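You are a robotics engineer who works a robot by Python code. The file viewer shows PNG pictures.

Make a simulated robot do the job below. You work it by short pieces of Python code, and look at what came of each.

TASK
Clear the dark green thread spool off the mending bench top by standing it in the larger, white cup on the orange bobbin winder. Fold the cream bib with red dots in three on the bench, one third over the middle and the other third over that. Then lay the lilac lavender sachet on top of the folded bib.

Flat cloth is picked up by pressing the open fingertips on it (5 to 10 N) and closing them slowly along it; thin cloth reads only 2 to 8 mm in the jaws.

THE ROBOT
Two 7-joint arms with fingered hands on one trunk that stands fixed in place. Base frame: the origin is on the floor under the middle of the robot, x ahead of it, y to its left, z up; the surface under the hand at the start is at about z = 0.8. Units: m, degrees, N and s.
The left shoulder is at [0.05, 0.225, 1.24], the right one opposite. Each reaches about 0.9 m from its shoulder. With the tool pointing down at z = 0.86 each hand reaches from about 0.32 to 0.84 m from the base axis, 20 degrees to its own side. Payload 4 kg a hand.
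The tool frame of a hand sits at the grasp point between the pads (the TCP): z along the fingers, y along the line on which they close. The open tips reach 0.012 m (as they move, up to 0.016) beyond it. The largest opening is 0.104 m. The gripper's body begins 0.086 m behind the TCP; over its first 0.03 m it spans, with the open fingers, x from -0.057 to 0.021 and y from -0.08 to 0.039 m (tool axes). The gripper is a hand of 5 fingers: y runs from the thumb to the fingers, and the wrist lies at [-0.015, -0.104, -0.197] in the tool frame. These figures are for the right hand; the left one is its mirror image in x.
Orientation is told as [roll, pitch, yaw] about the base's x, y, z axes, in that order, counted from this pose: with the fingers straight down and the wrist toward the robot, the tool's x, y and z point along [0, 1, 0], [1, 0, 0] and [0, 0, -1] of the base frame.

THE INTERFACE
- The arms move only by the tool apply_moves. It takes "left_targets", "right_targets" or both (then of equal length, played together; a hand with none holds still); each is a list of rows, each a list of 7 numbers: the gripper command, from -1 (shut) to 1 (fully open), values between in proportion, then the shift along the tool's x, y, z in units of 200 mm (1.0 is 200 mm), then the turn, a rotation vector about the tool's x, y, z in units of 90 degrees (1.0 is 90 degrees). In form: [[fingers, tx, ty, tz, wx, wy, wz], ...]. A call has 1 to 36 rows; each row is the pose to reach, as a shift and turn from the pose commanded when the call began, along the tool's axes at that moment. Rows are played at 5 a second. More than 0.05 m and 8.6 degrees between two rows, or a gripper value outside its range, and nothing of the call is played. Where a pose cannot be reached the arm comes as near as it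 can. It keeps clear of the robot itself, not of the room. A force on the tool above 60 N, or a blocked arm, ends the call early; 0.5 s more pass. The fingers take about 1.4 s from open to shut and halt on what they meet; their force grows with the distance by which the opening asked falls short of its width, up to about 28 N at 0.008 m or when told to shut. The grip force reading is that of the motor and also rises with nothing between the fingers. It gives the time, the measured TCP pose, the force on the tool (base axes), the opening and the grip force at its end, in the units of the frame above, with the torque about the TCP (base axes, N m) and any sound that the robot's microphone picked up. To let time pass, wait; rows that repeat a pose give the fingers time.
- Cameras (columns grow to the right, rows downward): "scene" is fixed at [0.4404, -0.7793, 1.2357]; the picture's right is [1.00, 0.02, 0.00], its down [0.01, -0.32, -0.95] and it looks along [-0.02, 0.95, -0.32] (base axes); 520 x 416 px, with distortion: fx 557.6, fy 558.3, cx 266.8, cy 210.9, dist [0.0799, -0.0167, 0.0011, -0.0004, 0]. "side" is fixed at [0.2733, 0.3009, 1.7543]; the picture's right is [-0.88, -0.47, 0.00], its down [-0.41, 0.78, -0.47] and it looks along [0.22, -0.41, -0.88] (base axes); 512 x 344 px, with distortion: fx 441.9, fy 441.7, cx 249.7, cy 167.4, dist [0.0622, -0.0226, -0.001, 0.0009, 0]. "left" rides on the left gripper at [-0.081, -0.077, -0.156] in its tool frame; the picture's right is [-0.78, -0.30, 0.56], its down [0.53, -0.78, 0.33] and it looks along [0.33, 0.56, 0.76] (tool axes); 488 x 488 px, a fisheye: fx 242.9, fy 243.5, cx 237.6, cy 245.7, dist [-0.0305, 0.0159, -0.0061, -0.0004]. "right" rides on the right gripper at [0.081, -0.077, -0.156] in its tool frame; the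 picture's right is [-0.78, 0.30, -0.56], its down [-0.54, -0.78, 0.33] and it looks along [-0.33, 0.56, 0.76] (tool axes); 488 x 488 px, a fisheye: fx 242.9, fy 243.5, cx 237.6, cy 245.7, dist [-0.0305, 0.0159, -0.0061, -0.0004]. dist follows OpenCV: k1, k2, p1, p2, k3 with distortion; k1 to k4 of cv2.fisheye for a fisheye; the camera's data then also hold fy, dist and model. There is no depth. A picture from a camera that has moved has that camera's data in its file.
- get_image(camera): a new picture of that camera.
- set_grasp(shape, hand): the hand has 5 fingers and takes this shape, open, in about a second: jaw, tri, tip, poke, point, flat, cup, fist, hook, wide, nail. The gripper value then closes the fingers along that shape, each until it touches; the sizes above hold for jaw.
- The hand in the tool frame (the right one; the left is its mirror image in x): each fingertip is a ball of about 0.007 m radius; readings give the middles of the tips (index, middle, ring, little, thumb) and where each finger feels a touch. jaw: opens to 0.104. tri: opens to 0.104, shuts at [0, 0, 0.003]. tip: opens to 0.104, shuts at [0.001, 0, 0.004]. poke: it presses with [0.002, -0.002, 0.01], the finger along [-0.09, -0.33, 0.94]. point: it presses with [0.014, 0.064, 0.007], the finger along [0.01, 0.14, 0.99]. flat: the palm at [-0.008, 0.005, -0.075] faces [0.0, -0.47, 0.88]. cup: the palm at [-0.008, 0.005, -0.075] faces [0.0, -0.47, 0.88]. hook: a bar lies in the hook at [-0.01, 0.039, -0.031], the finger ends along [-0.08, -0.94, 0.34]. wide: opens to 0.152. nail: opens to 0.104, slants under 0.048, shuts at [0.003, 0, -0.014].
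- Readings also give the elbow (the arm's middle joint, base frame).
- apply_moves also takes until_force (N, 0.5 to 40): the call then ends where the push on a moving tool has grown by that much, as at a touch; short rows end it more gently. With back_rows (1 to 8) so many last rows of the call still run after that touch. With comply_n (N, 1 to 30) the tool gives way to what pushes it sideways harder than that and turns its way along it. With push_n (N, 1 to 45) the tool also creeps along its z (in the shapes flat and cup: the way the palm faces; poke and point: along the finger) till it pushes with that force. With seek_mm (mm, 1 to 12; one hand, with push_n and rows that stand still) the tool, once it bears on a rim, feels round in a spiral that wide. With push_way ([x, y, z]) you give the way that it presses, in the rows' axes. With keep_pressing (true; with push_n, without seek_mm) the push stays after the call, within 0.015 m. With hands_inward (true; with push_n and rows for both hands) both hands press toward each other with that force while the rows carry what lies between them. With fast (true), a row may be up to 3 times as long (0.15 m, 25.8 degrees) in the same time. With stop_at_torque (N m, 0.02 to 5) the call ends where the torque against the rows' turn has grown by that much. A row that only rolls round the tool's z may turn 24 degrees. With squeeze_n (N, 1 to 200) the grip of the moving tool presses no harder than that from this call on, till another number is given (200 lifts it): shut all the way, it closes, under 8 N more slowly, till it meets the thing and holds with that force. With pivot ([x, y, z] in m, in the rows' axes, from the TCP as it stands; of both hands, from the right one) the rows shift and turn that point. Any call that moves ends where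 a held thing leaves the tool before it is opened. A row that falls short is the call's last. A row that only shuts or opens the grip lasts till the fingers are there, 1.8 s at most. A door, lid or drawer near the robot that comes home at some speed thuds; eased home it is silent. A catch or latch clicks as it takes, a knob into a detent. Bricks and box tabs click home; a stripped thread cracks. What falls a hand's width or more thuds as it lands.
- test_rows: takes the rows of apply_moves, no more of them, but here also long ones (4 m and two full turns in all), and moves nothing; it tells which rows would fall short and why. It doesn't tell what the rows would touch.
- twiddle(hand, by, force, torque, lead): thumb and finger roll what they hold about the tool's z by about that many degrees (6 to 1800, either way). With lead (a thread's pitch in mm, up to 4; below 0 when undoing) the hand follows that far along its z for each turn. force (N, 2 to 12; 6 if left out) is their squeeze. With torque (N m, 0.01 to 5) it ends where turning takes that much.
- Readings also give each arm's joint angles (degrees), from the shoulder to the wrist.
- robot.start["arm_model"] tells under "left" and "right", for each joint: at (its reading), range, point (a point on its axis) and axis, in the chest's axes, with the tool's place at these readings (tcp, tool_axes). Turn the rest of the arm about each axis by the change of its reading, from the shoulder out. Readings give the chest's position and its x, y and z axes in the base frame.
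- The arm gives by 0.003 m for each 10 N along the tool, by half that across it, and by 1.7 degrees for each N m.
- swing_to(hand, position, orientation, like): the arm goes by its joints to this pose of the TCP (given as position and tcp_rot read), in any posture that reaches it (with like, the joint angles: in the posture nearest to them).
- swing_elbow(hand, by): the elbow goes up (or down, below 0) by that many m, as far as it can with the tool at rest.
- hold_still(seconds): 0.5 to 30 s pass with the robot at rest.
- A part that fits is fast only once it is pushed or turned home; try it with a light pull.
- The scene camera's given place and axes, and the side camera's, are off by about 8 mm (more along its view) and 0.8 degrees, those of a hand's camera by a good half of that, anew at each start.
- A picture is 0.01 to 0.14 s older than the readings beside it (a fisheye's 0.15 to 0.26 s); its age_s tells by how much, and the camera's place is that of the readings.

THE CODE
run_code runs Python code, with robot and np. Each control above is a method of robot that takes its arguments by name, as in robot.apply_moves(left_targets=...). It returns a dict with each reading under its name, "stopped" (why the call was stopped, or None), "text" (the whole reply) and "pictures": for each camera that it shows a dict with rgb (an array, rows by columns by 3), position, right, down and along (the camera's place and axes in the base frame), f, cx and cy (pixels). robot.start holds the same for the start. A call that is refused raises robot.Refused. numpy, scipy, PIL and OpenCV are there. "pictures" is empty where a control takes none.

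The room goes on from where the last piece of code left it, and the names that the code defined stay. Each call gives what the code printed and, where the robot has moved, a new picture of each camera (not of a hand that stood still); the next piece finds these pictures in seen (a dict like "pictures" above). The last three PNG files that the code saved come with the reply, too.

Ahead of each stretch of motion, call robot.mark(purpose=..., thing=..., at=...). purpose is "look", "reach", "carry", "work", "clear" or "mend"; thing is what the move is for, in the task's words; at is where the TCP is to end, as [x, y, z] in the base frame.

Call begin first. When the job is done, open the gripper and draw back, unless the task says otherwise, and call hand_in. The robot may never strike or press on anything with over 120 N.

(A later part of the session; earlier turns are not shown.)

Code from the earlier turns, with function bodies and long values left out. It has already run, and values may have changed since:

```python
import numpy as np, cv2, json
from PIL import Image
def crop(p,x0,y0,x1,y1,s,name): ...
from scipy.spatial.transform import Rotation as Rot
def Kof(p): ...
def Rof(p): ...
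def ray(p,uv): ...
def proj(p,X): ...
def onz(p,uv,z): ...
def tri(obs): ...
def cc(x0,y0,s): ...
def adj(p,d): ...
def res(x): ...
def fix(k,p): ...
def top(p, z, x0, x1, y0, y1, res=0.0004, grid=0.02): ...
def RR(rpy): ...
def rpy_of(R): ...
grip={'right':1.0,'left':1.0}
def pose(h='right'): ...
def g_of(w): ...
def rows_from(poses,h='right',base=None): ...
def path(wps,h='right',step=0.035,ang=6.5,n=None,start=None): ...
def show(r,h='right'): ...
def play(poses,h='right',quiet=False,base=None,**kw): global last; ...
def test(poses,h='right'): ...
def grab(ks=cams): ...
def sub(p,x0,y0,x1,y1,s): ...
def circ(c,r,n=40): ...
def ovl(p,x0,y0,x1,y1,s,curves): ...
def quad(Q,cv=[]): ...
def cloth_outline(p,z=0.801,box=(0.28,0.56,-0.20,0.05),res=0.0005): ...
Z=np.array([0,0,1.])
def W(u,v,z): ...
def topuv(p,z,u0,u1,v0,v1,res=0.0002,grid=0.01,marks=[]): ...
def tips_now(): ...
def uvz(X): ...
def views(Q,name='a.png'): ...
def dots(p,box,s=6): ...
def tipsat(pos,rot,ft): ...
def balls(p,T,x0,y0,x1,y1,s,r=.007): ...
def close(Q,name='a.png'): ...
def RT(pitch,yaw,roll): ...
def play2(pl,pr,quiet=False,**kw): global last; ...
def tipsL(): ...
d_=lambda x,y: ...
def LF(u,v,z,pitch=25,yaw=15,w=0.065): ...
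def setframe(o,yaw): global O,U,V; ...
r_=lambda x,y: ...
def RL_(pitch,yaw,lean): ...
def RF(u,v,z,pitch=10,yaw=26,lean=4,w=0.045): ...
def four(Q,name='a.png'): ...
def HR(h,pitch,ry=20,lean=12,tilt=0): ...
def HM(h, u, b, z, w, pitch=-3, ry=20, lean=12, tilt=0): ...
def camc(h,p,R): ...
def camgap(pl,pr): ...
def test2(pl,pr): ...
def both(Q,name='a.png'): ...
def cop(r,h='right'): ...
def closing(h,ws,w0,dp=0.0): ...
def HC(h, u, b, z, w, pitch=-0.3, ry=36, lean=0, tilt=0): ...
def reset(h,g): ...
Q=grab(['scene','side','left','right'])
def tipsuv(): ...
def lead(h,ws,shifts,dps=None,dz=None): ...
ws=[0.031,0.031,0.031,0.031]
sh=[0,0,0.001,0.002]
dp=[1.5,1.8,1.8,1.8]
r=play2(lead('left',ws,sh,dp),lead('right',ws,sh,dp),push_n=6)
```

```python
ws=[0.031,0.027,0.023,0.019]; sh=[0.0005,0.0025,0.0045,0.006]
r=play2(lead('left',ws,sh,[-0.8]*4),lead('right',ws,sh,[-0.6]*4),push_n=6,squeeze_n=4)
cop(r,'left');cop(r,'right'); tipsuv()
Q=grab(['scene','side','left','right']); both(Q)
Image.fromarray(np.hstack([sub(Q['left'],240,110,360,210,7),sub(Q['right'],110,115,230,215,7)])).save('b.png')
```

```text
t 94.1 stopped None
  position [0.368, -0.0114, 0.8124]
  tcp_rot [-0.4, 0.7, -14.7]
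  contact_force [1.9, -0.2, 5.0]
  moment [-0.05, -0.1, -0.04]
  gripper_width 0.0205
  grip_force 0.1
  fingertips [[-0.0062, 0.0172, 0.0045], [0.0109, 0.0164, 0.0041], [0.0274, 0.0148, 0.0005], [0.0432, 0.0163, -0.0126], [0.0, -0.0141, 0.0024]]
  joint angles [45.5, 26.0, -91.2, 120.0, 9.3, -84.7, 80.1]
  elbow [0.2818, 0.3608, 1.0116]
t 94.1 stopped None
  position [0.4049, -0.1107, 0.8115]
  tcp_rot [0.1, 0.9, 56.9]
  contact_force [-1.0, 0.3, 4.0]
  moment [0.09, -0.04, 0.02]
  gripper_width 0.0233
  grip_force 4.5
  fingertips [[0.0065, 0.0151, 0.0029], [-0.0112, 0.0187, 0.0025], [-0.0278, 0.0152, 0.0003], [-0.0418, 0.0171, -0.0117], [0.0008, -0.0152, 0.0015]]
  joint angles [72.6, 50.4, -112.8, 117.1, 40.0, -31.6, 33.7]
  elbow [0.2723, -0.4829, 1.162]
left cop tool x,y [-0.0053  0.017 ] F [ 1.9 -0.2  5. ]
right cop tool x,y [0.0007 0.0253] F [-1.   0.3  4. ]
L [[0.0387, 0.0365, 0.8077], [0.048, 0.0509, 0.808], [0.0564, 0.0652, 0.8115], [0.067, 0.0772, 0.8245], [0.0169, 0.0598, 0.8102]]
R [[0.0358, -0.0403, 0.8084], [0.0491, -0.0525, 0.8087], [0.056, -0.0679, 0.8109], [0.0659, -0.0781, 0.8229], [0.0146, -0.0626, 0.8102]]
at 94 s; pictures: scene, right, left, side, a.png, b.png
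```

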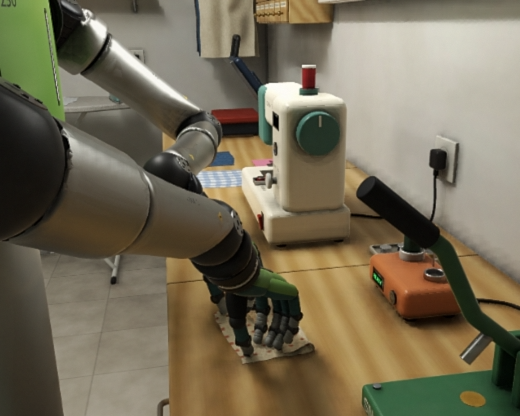

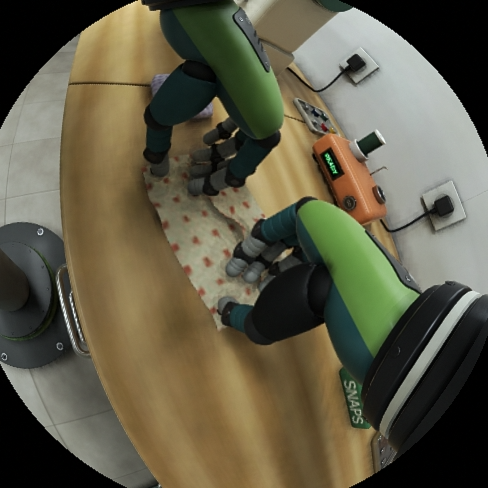

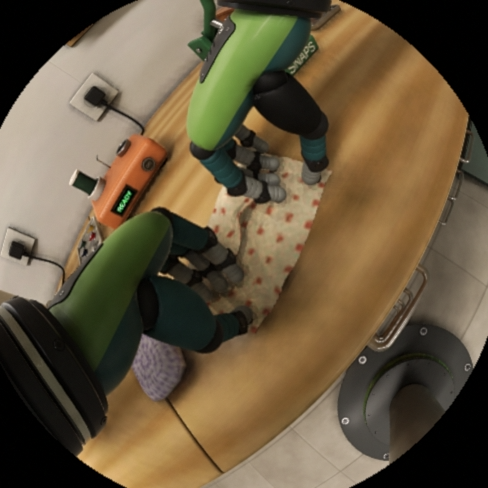

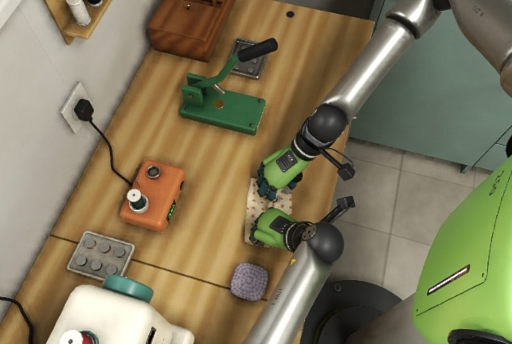

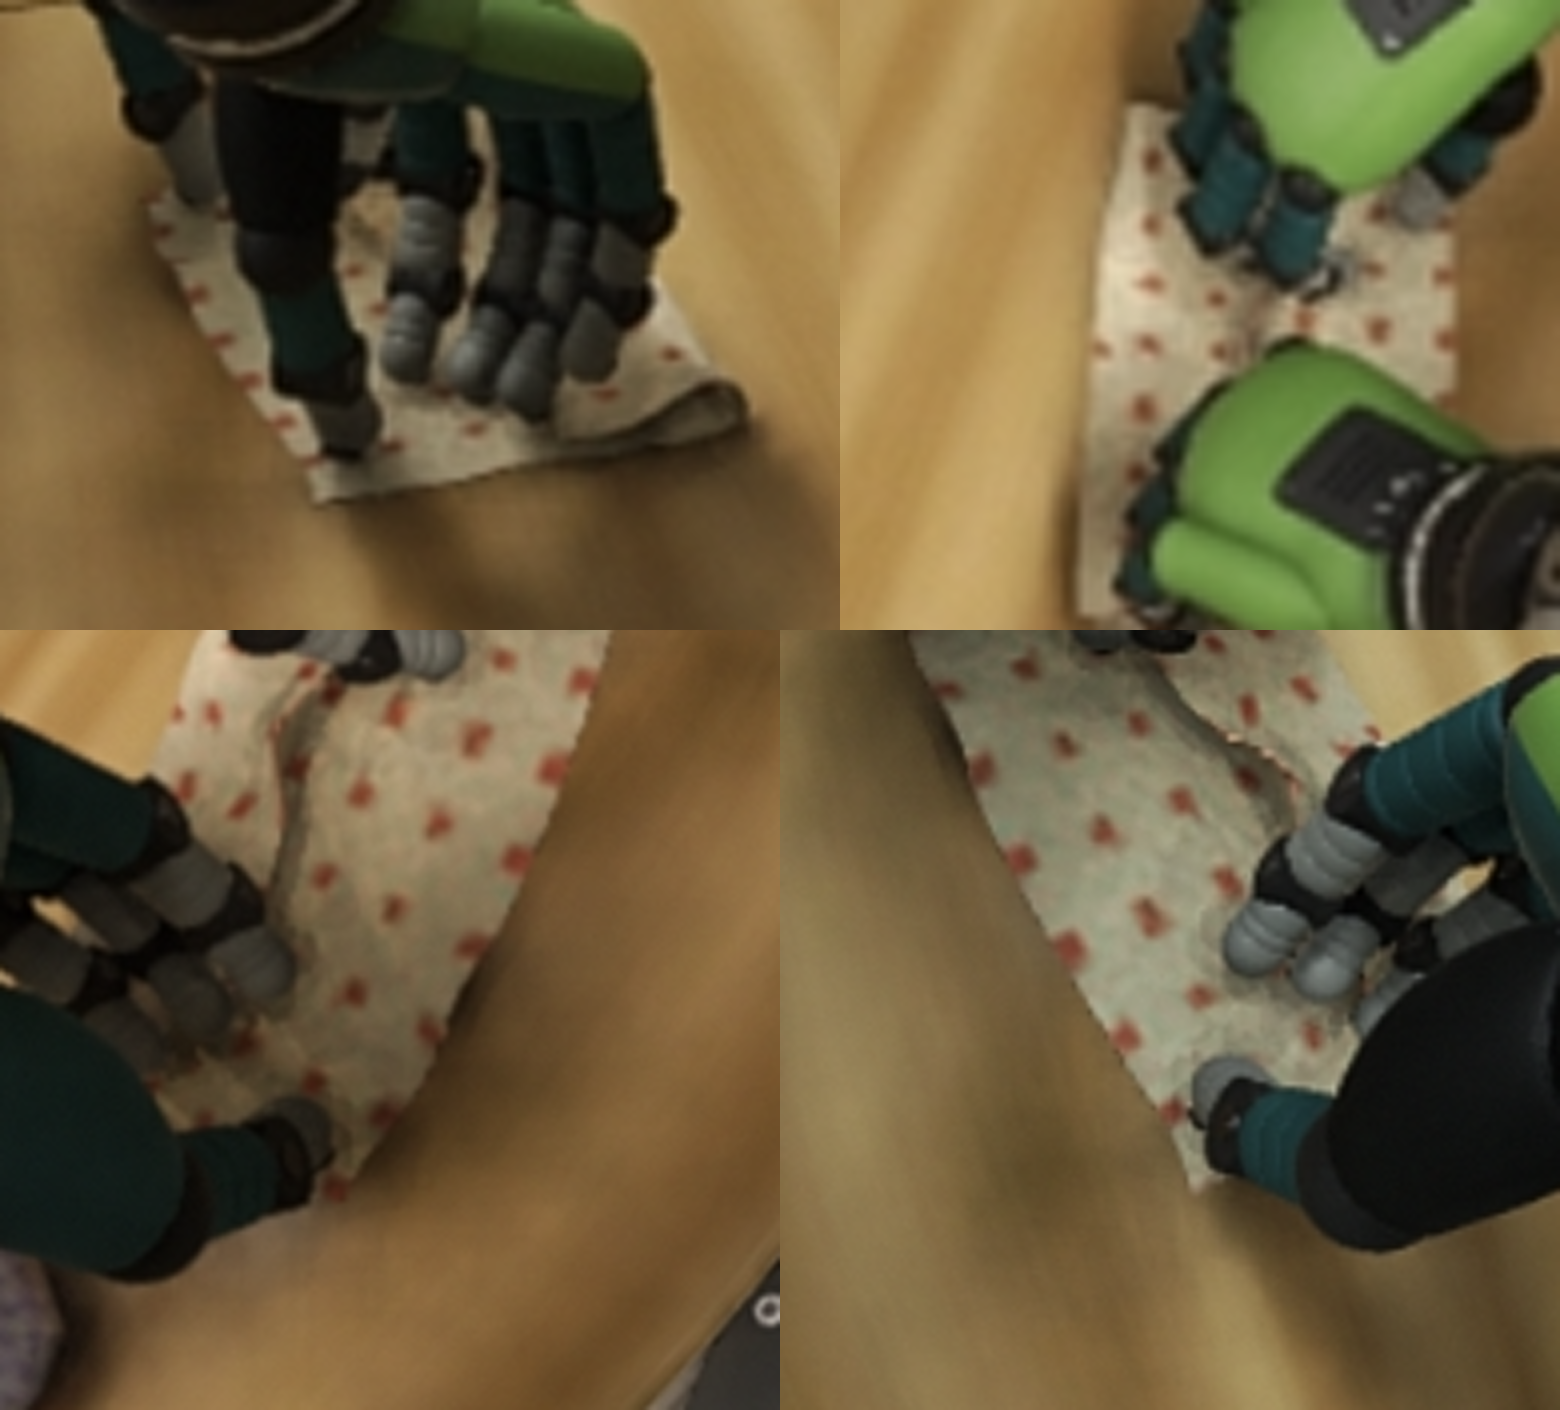

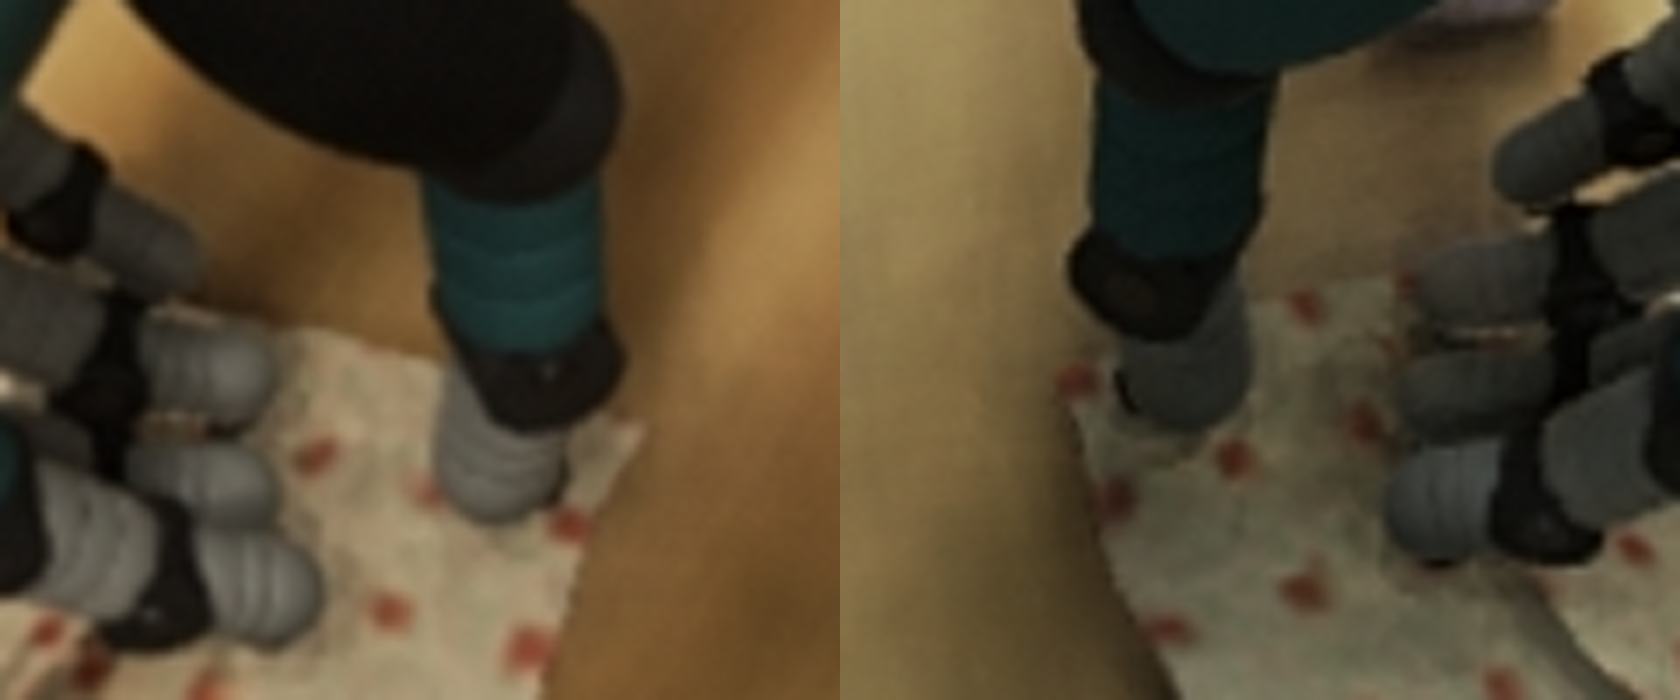

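```python
mk=list(tipsL())+list(tips_now())
Image.fromarray(np.vstack([topuv(Q['left'],0.802,-0.02,0.08,-0.10,0.10,0.00014,marks=mk),topuv(Q['right'],0.802,-0.02,0.08,-0.10,0.10,0.00014,marks=mk)])).save('c.png')
Image.fromarray(sub(Q['scene'],225,325,325,375,14)).save('b.png')
```

```text
at 94 s; pictures: c.png, b.png
```

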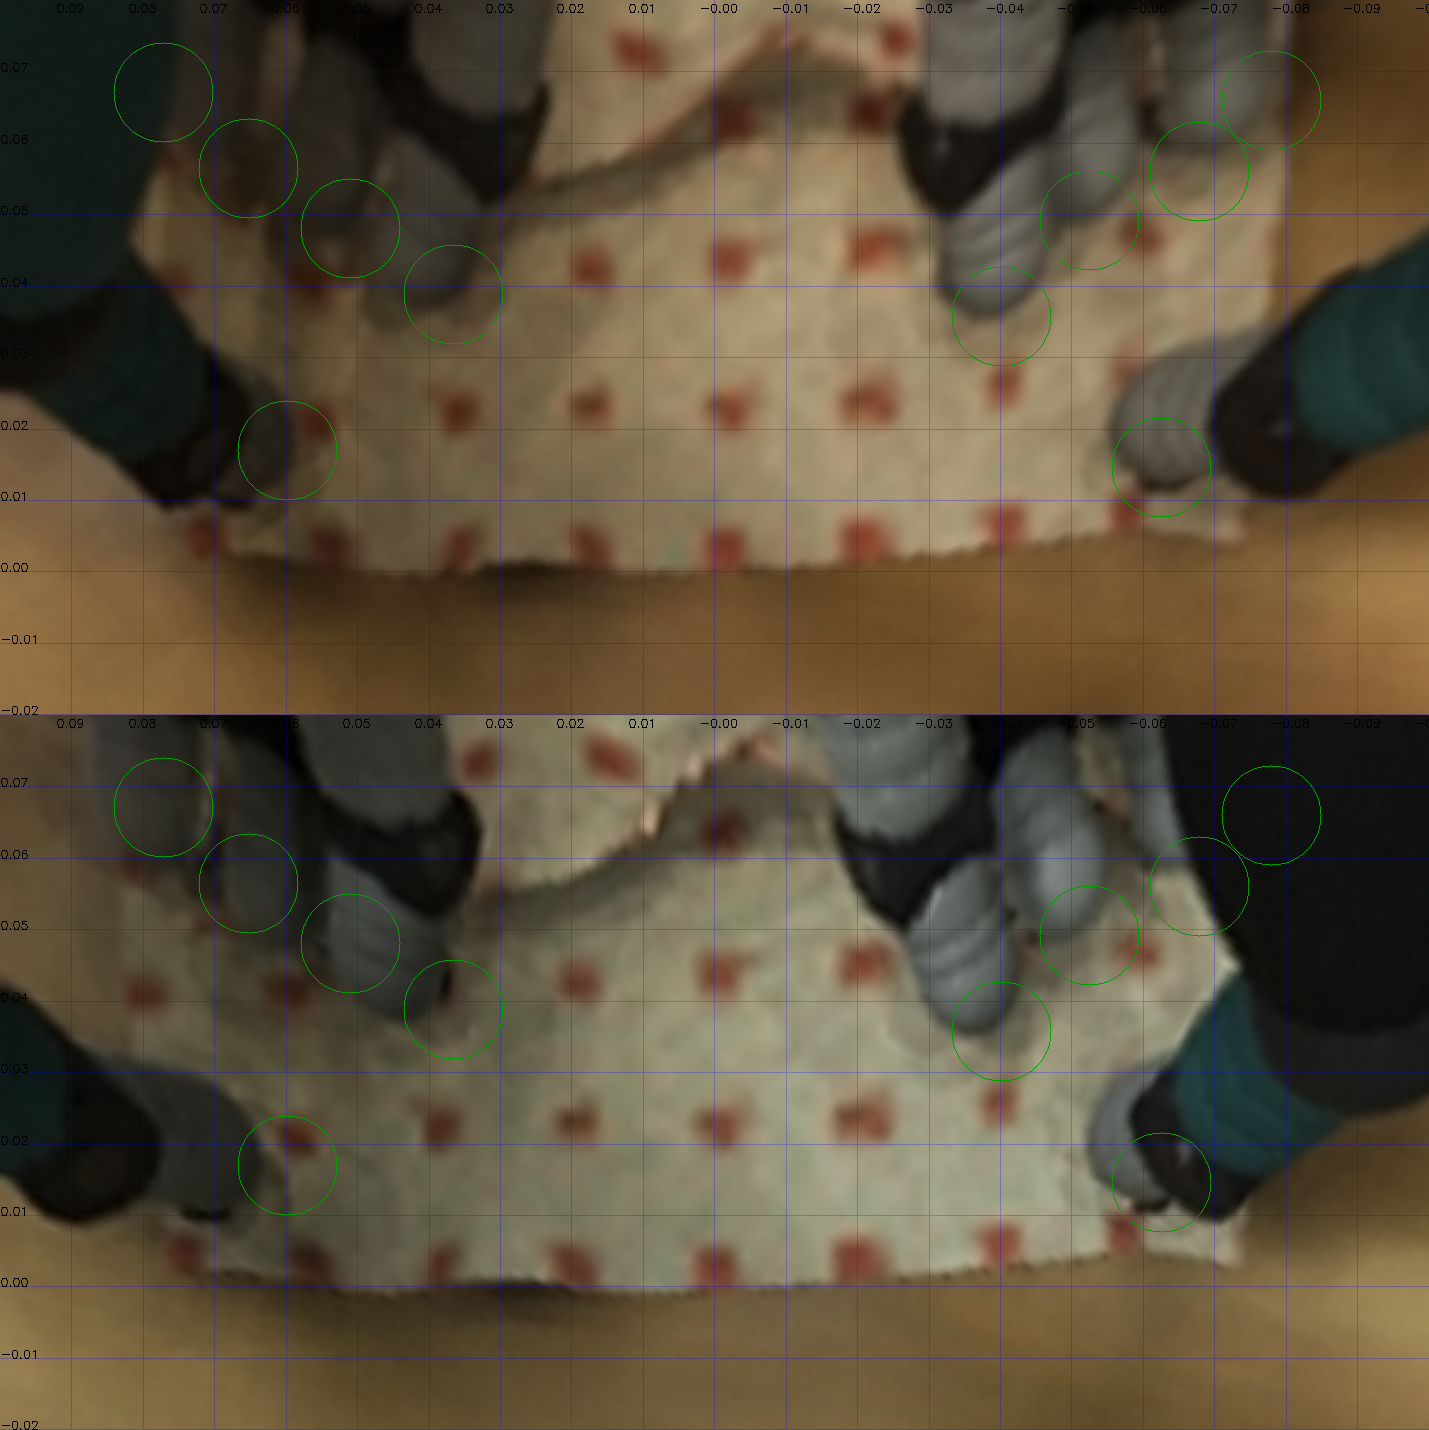

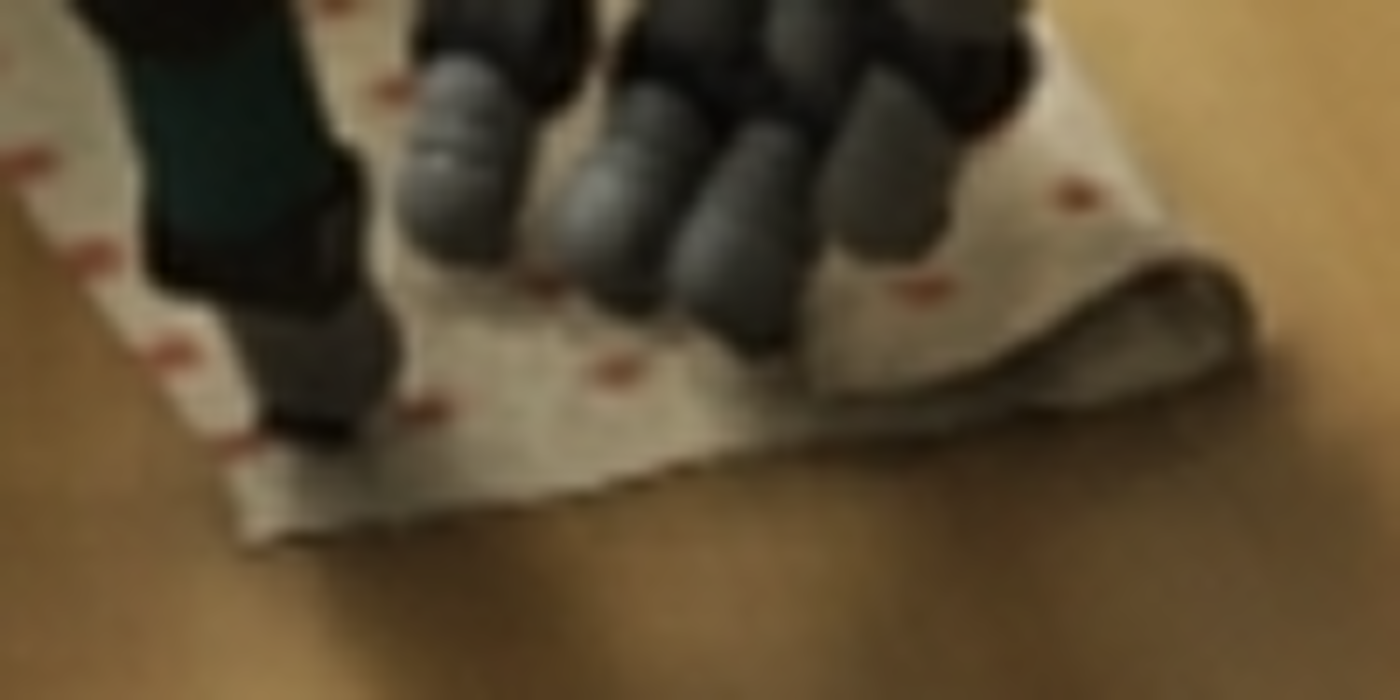

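```python
ws=[0.019]*3; sh=[0,0,0]
r=play2(lead('left',ws,sh,[-2,-2.6,-2.6],[-0.0005]*3),lead('right',ws,sh,[-2,-3,-3],[-0.0005]*3),push_n=9)
cop(r,'left');cop(r,'right'); tipsuv(); print(r.get('left_touch'),r.get('right_touch'))
```

```text
t 95.0 stopped stopped in row 1 (left hand): the held thing left the tool; the commanded pose is now the measured one
  position [0.3682, -0.0113, 0.8129]
  tcp_rot [-0.4, 0.7, -14.7]
  contact_force [0.0, -0.6, 1.8]
  moment [0.01, 0.0, 0.01]
  gripper_width 0.0187
  grip_force 0.1
  fingertips [[-0.007, 0.0156, 0.0035], [0.0108, 0.0164, 0.0039], [0.0265, 0.0169, 0.0005], [0.0431, 0.0184, -0.0118], [0.0005, -0.0171, 0.0031]]
  joint angles [45.4, 26.0, -91.1, 120.0, 9.2, -84.8, 80.0]
  elbow [0.2818, 0.3608, 1.0116]
t 95.0 stopped stopped in row 1 (left hand): the held thing left the tool; the commanded pose is now the measured one
  position [0.4052, -0.1105, 0.8118]
  tcp_rot [0.1, 0.9, 56.9]
  contact_force [-0.9, 0.2, 0.0]
  moment [0.0, -0.01, 0.03]
  gripper_width 0.0168
  grip_force 3.2
  fingertips [[0.0065, 0.013, 0.0026], [-0.0109, 0.0163, 0.0026], [-0.0277, 0.0115, 0.0003], [-0.0422, 0.0132, -0.0116], [0.0003, -0.0116, 0.0018]]
  joint angles [72.5, 50.4, -112.7, 117.1, 40.0, -31.6, 33.7]
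  elbow [0.2722, -0.4854, 1.1618]
left cop tool x,y [ 0.0096 -0.0025] F [ 0.  -0.6  1.8]
code67:8: RuntimeWarning: divide by zero encountered in scalar divide
  rx=(rz*F[0]-M[1])/F[2]; ry=(M[0]+rz*F[1])/F[2]; x=np.array([rx,ry,0]); print(h,'cop tool x,y',(x@pose(h)[1])[:2].round(4),'F',F)
code67:8: RuntimeWarning: invalid value encountered in matmul
  rx=(rz*F[0]-M[1])/F[2]; ry=(M[0]+rz*F[1])/F[2]; x=np.array([rx,ry,0]); print(h,'cop tool x,y',(x@pose(h)[1])[:2].round(4),'F',F)
right cop tool x,y [-inf  nan] F [-0.9  0.2  0. ]
L [[0.0372, 0.0368, 0.8093], [0.0482, 0.0508, 0.8087], [0.0578, 0.0633, 0.812], [0.0689, 0.0759, 0.8242], [0.015, 0.062, 0.81]]
R [[0.0344, -0.0414, 0.809], [0.0473, -0.0536, 0.8089], [0.0533, -0.07, 0.8113], [0.0634, -0.0806, 0.8231], [0.0182, -0.0609, 0.8102]]
None None
at 95 s; pictures: scene, right, side
```

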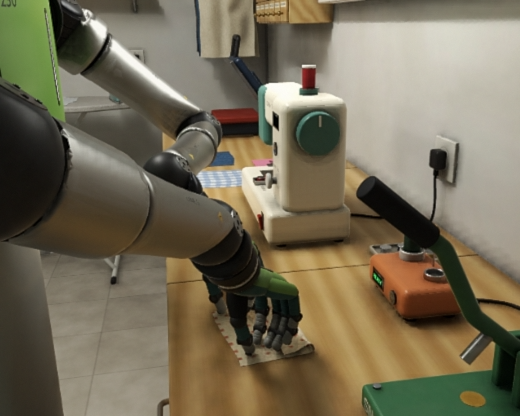

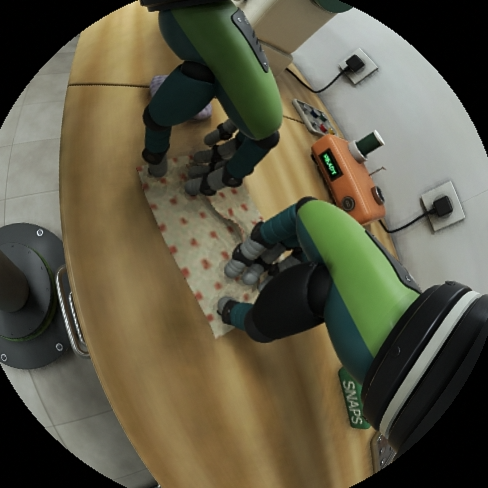

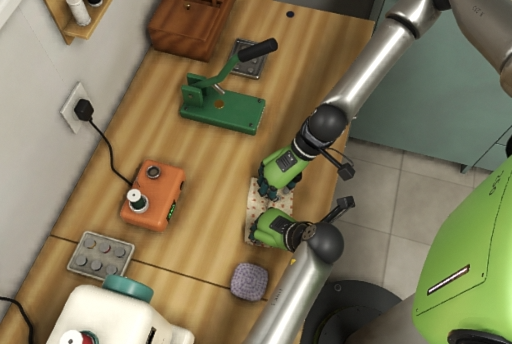

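```python
Q=grab(['scene','side','left','right'])
mk=list(tipsL())+list(tips_now())
Image.fromarray(np.vstack([topuv(Q['left'],0.802,-0.02,0.08,-0.10,0.10,0.00014,marks=mk),topuv(Q['right'],0.802,-0.02,0.08,-0.10,0.10,0.00014,marks=mk)])).save('c.png')
```

```text
at 95 s; pictures: c.png
```

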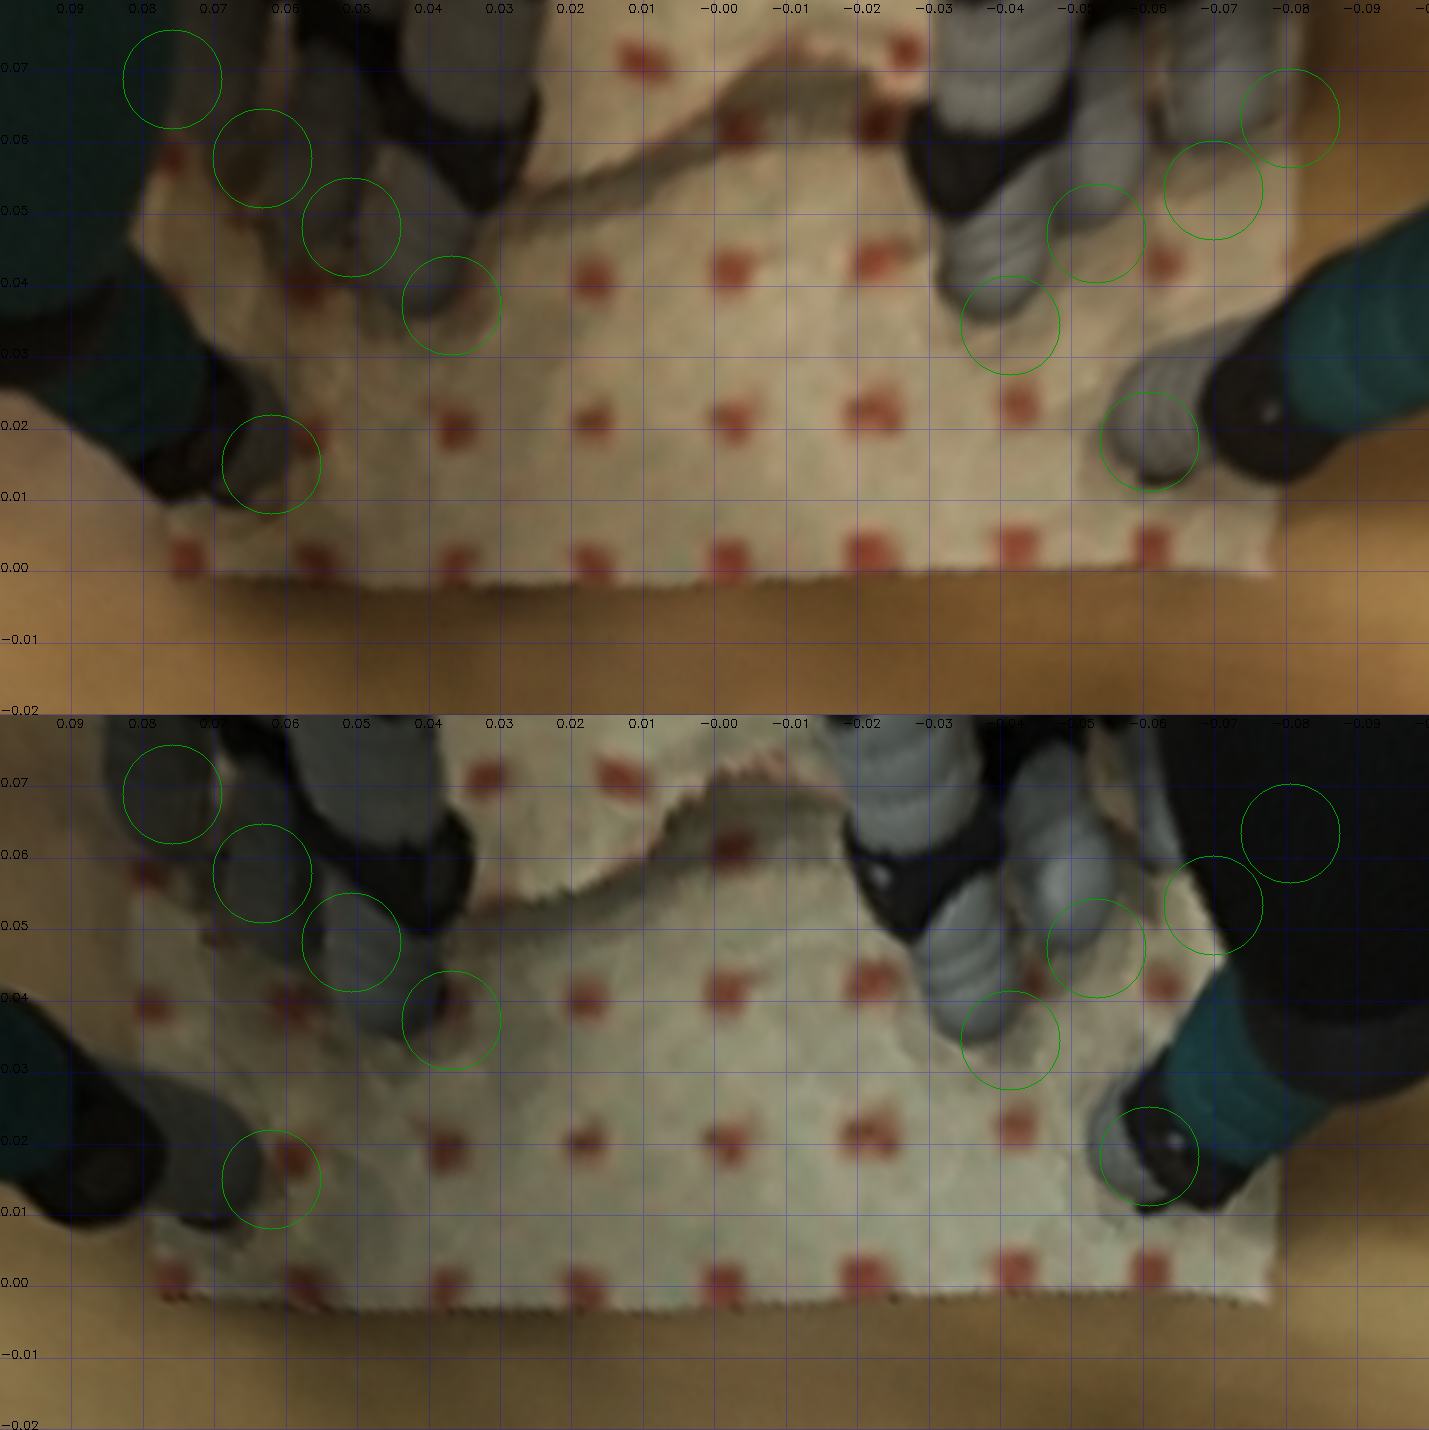

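```python
w0=0.035
def re_rows(h):
    p,R=pose(h); g=HC(h,0.0435,0.040,0.8135,w0,pitch=0.1,lean=4)
    Rm=R@Rot.from_rotvec(Rot.from_matrix(R.T@g[1]).as_rotvec()*0.6).as_matrix()
    pm=(p+Z*0.005)*0.4+0.6*g[0]; pm[2]=g[0][2]+0.001
    return [(p+Z*0.005,R,grip[h]),(pm,Rm,g_of(0.028)),(g[0]+Z*0.001,g[1],g[2]),(g[0]-Z*0.002,g[1],g[2]),(g[0]-Z*0.0045,g[1],g[2])]
pl=re_rows('left'); pr=re_rows('right'); test2(pl,pr); print(camgap(pl,pr))
robot.mark(purpose='mend',thing='cream bib with red dots (near third)',at=[float(x) for x in np.round(pr[-1][0],4)])
r=play2(pl,pr,quiet=True,squeeze_n=2); print(r['stopped'])
if r['stopped'] is None:
    r=play2([(*pose('left'),g_of(w0))]*3,[(*pose('right'),g_of(w0))]*3,push_n=10,keep_pressing=True)
cop(r,'left');cop(r,'right'); tipsuv(); print(r.get('left_touch'),r.get('right_touch'))
Q=grab(['left','right'])
mk=list(tipsL())+list(tips_now())
Image.fromarray(np.vstack([topuv(Q['left'],0.802,-0.02,0.08,-0.10,0.10,0.00014,marks=mk),topuv(Q['right'],0.802,-0.02,0.08,-0.10,0.10,0.00014,marks=mk)])).save('c.png')
```

```text
every row is in reach
left fingertips at the last pose, as now bent (base frame): [[0.377, -0.022, 0.809], [0.381, -0.005, 0.808], [0.386, 0.01, 0.81], [0.393, 0.026, 0.821], [0.346, -0.007, 0.809]]
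right fingertips at the last pose, as now bent (base frame): [[0.405, -0.098, 0.811], [0.421, -0.105, 0.809], [0.432, -0.118, 0.811], [0.446, -0.125, 0.822], [0.396, -0.122, 0.811]]
[0.064 0.079 0.089 0.089 0.089]
None
t 97.2 stopped None
  position [0.3624, -0.0118, 0.811]
  tcp_rot [-3.7, -0.3, -15.0]
  contact_force [-0.2, 1.5, 10.8]
  moment [0.09, -0.06, 0.0]
  gripper_width 0.0358
  grip_force 0.0
  fingertips [[-0.0064, 0.0248, 0.0035], [0.0106, 0.0236, 0.0023], [0.0271, 0.025, -0.0001], [0.0429, 0.0269, -0.0116], [0.0001, -0.0256, 0.0029]]
  joint angles [43.9, 28.3, -90.6, 121.5, 7.7, -81.1, 81.0]
  elbow [0.2705, 0.3747, 1.0086]
t 97.2 stopped None
  position [0.4039, -0.1124, 0.8112]
  tcp_rot [3.6, -0.2, 57.0]
  contact_force [0.4, -0.3, 10.2]
  moment [-0.05, -0.05, 0.0]
  gripper_width 0.0353
  grip_force 0.1
  fingertips [[0.0061, 0.0255, 0.0042], [-0.0107, 0.0232, 0.0029], [-0.0276, 0.0249, -0.0002], [-0.0414, 0.0271, -0.0128], [-0.0003, -0.0252, 0.003]]
  joint angles [74.0, 51.4, -114.6, 115.9, 46.0, -26.8, 30.0]
  elbow [0.277, -0.4872, 1.1688]
left cop tool x,y [0.0078 0.0039] F [-0.2  1.5 10.8]
right cop tool x,y [-0.0061 -0.0014] F [ 0.4 -0.3 10.2]
L [[0.0393, 0.0333, 0.8081], [0.0483, 0.0478, 0.8081], [0.0592, 0.0604, 0.8095], [0.0704, 0.0727, 0.8199], [0.0023, 0.0681, 0.808]]
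R [[0.0427, -0.0354, 0.8075], [0.0508, -0.0504, 0.8077], [0.0622, -0.0632, 0.8098], [0.0725, -0.0737, 0.8215], [0.0056, -0.0705, 0.8081]]
None None
at 97 s; pictures: scene, right, left, side, c.png
```

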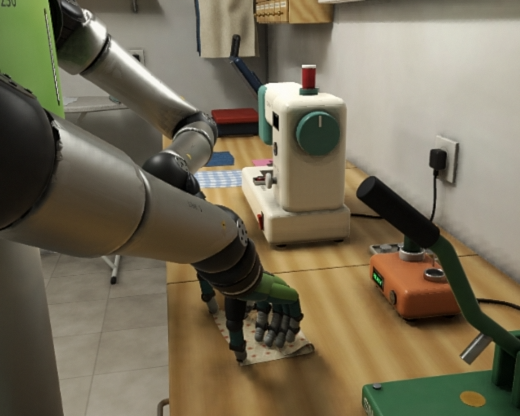

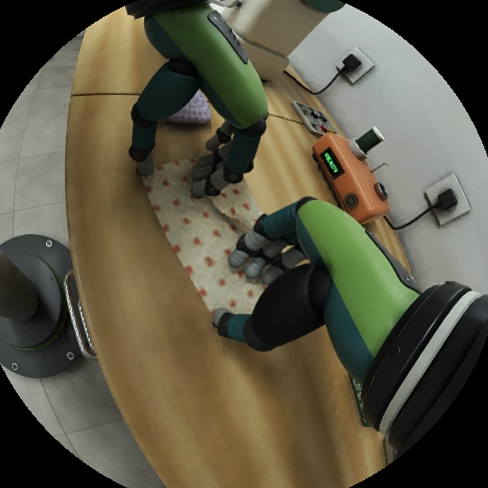

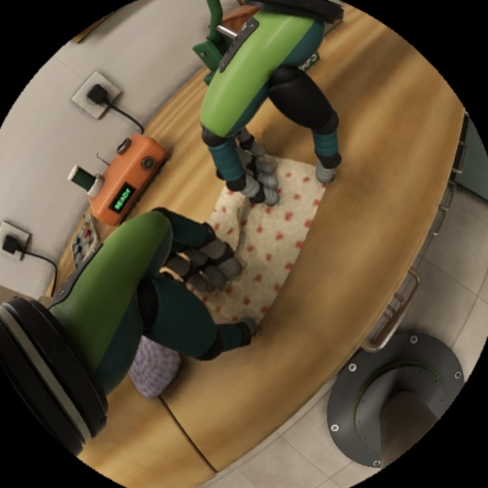

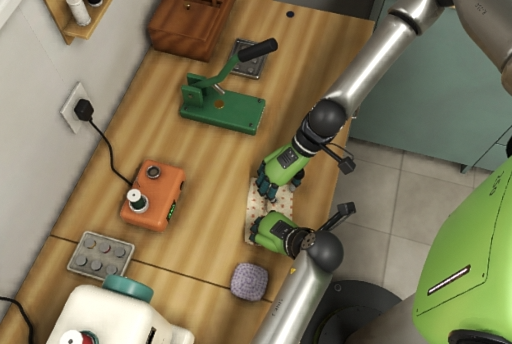

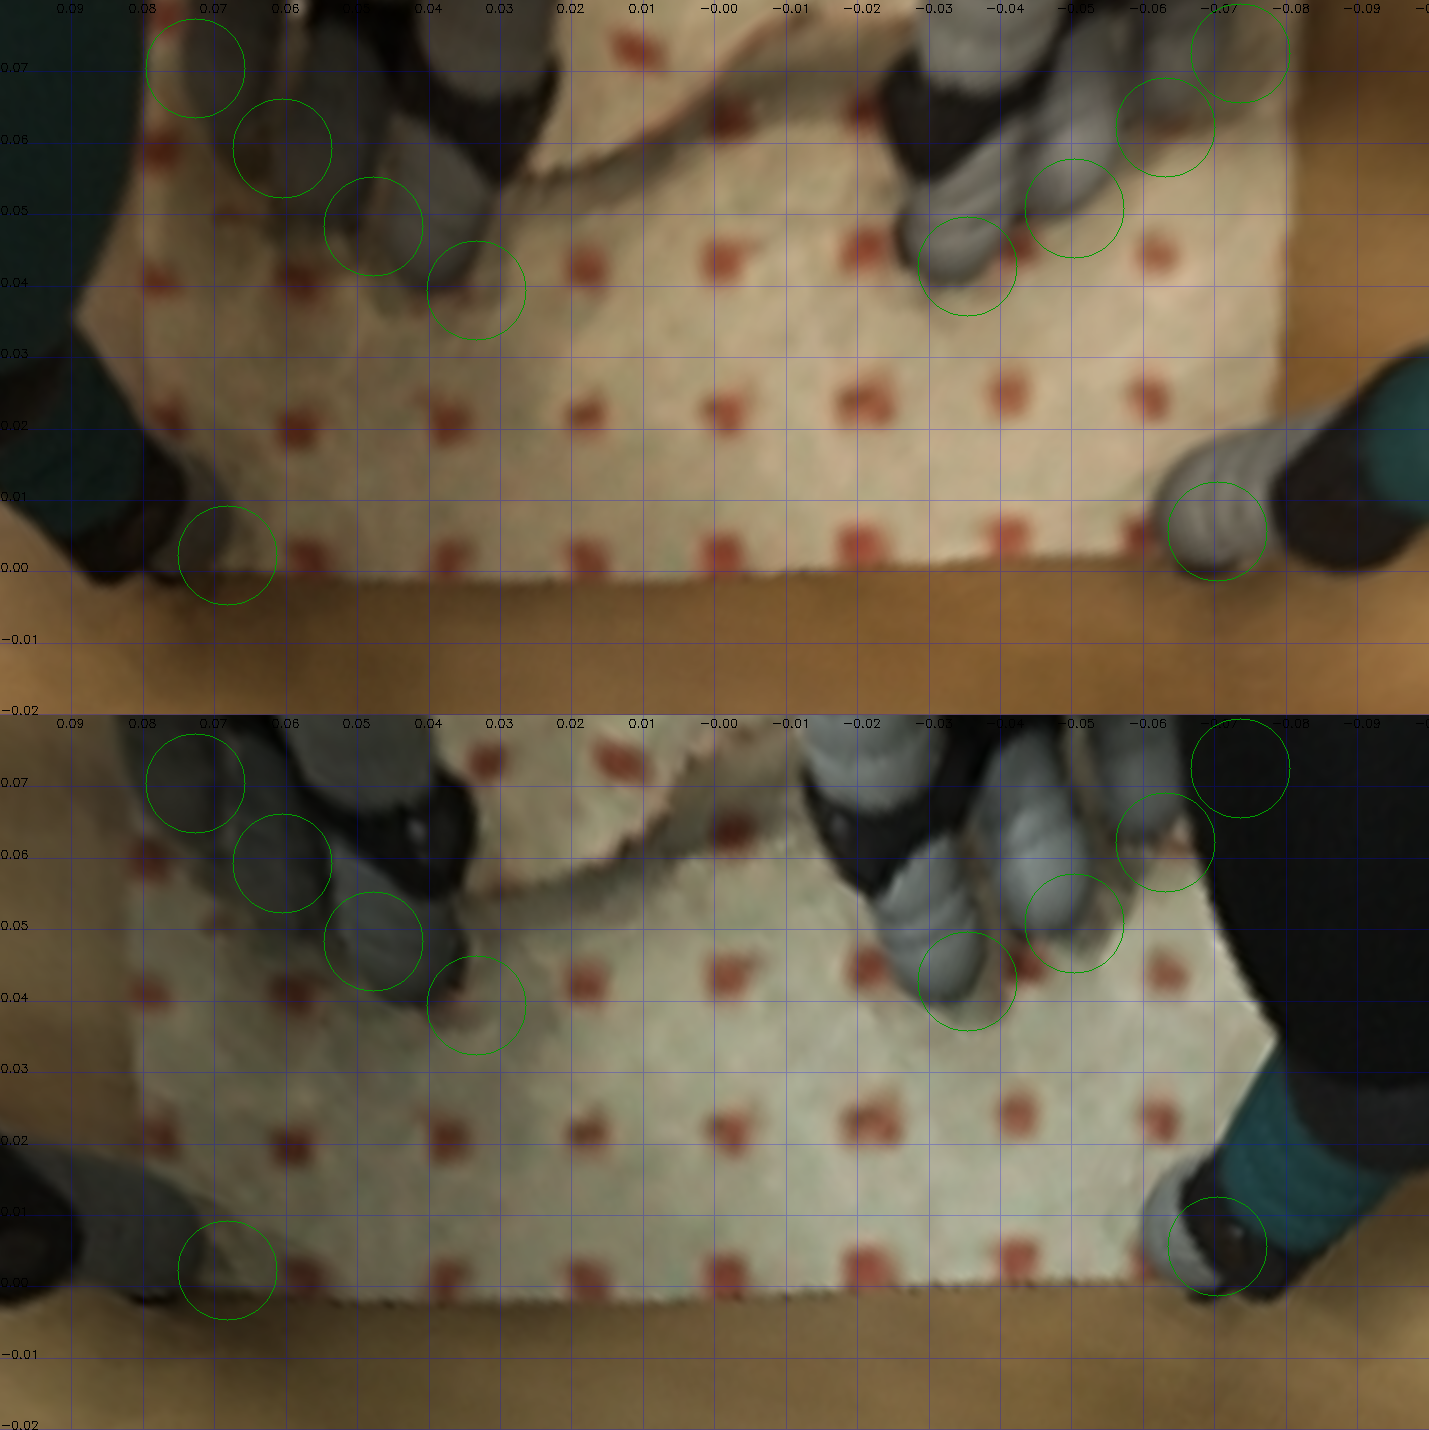

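```python
robot.mark(purpose='work',thing='cream bib with red dots (near third)',at=[0.411,-0.101,0.811])
wl=[0.035,0.031,0.027,0.023,0.019,0.015,0.011,0.007,0.003]
ws=[];sh=[]
for i,w in enumerate(wl):
    s=min((0.035-w)/2+0.0015,0.0135)
    if i==0: ws+=[w]; sh+=[0.001]
    else: ws+=[w,w]; sh+=[s-0.0005,s+0.0005]
n=len(ws)
dpl=list(np.linspace(-0.4,-1.2,n)); dpr=list(np.linspace(-0.1,-0.9,n))
r=play2(lead('left',ws,sh,dpl),lead('right',ws,sh,dpr),push_n=9,squeeze_n=4,keep_pressing=True)
cop(r,'left');cop(r,'right'); tipsuv(); print(r.get('left_touch'),r.get('right_touch'))
Q=grab(['scene','side','left','right']); both(Q)
Image.fromarray(np.hstack([sub(Q['left'],230,120,350,220,7),sub(Q['right'],120,125,240,225,7)])).save('b.png')
```

```text
t 101.1 stopped None
  position [0.3775, -0.0152, 0.8111]
  tcp_rot [-4.1, -1.6, -15.3]
  contact_force [-0.5, -0.8, 8.3]
  moment [0.09, -0.03, 0.0]
  gripper_width 0.0142
  grip_force 4.0
  fingertips [[-0.0064, 0.0116, 0.0028], [0.0112, 0.0104, 0.002], [0.0266, 0.0071, 0.0004], [0.0435, 0.0106, -0.0119], [-0.0011, -0.0092, 0.0011]]
  joint angles [44.0, 28.0, -90.0, 119.7, 7.0, -79.0, 80.5]
  elbow [0.2711, 0.3725, 1.0117]
t 101.1 stopped None
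  position [0.409, -0.1002, 0.8123]
  tcp_rot [3.8, -0.8, 57.2]
  contact_force [-0.3, 0.2, 8.5]
  moment [0.0, -0.08, 0.0]
  gripper_width 0.0115
  grip_force 4.1
  fingertips [[0.0061, 0.011, 0.0034], [-0.0093, 0.0121, 0.0028], [-0.0276, 0.008, 0.0002], [-0.0432, 0.0103, -0.013], [0.0008, -0.0092, 0.0021]]
  joint angles [73.3, 49.5, -113.4, 114.6, 46.1, -26.8, 30.5]
  elbow [0.2796, -0.4759, 1.1625]
left cop tool x,y [0.0128 0.001 ] F [-0.5 -0.8  8.3]
right cop tool x,y [-0.0084  0.0051] F [-0.3  0.2  8.5]
L [[0.0415, 0.0324, 0.8091], [0.0509, 0.0473, 0.8086], [0.0574, 0.0618, 0.809], [0.0704, 0.0742, 0.8202], [0.0279, 0.0491, 0.8098]]
R [[0.0401, -0.0344, 0.8095], [0.0501, -0.0462, 0.8091], [0.0577, -0.0635, 0.8104], [0.0692, -0.0755, 0.8226], [0.027, -0.0507, 0.8101]]
None None
at 101 s; pictures: scene, right, left, side, a.png, b.png
```

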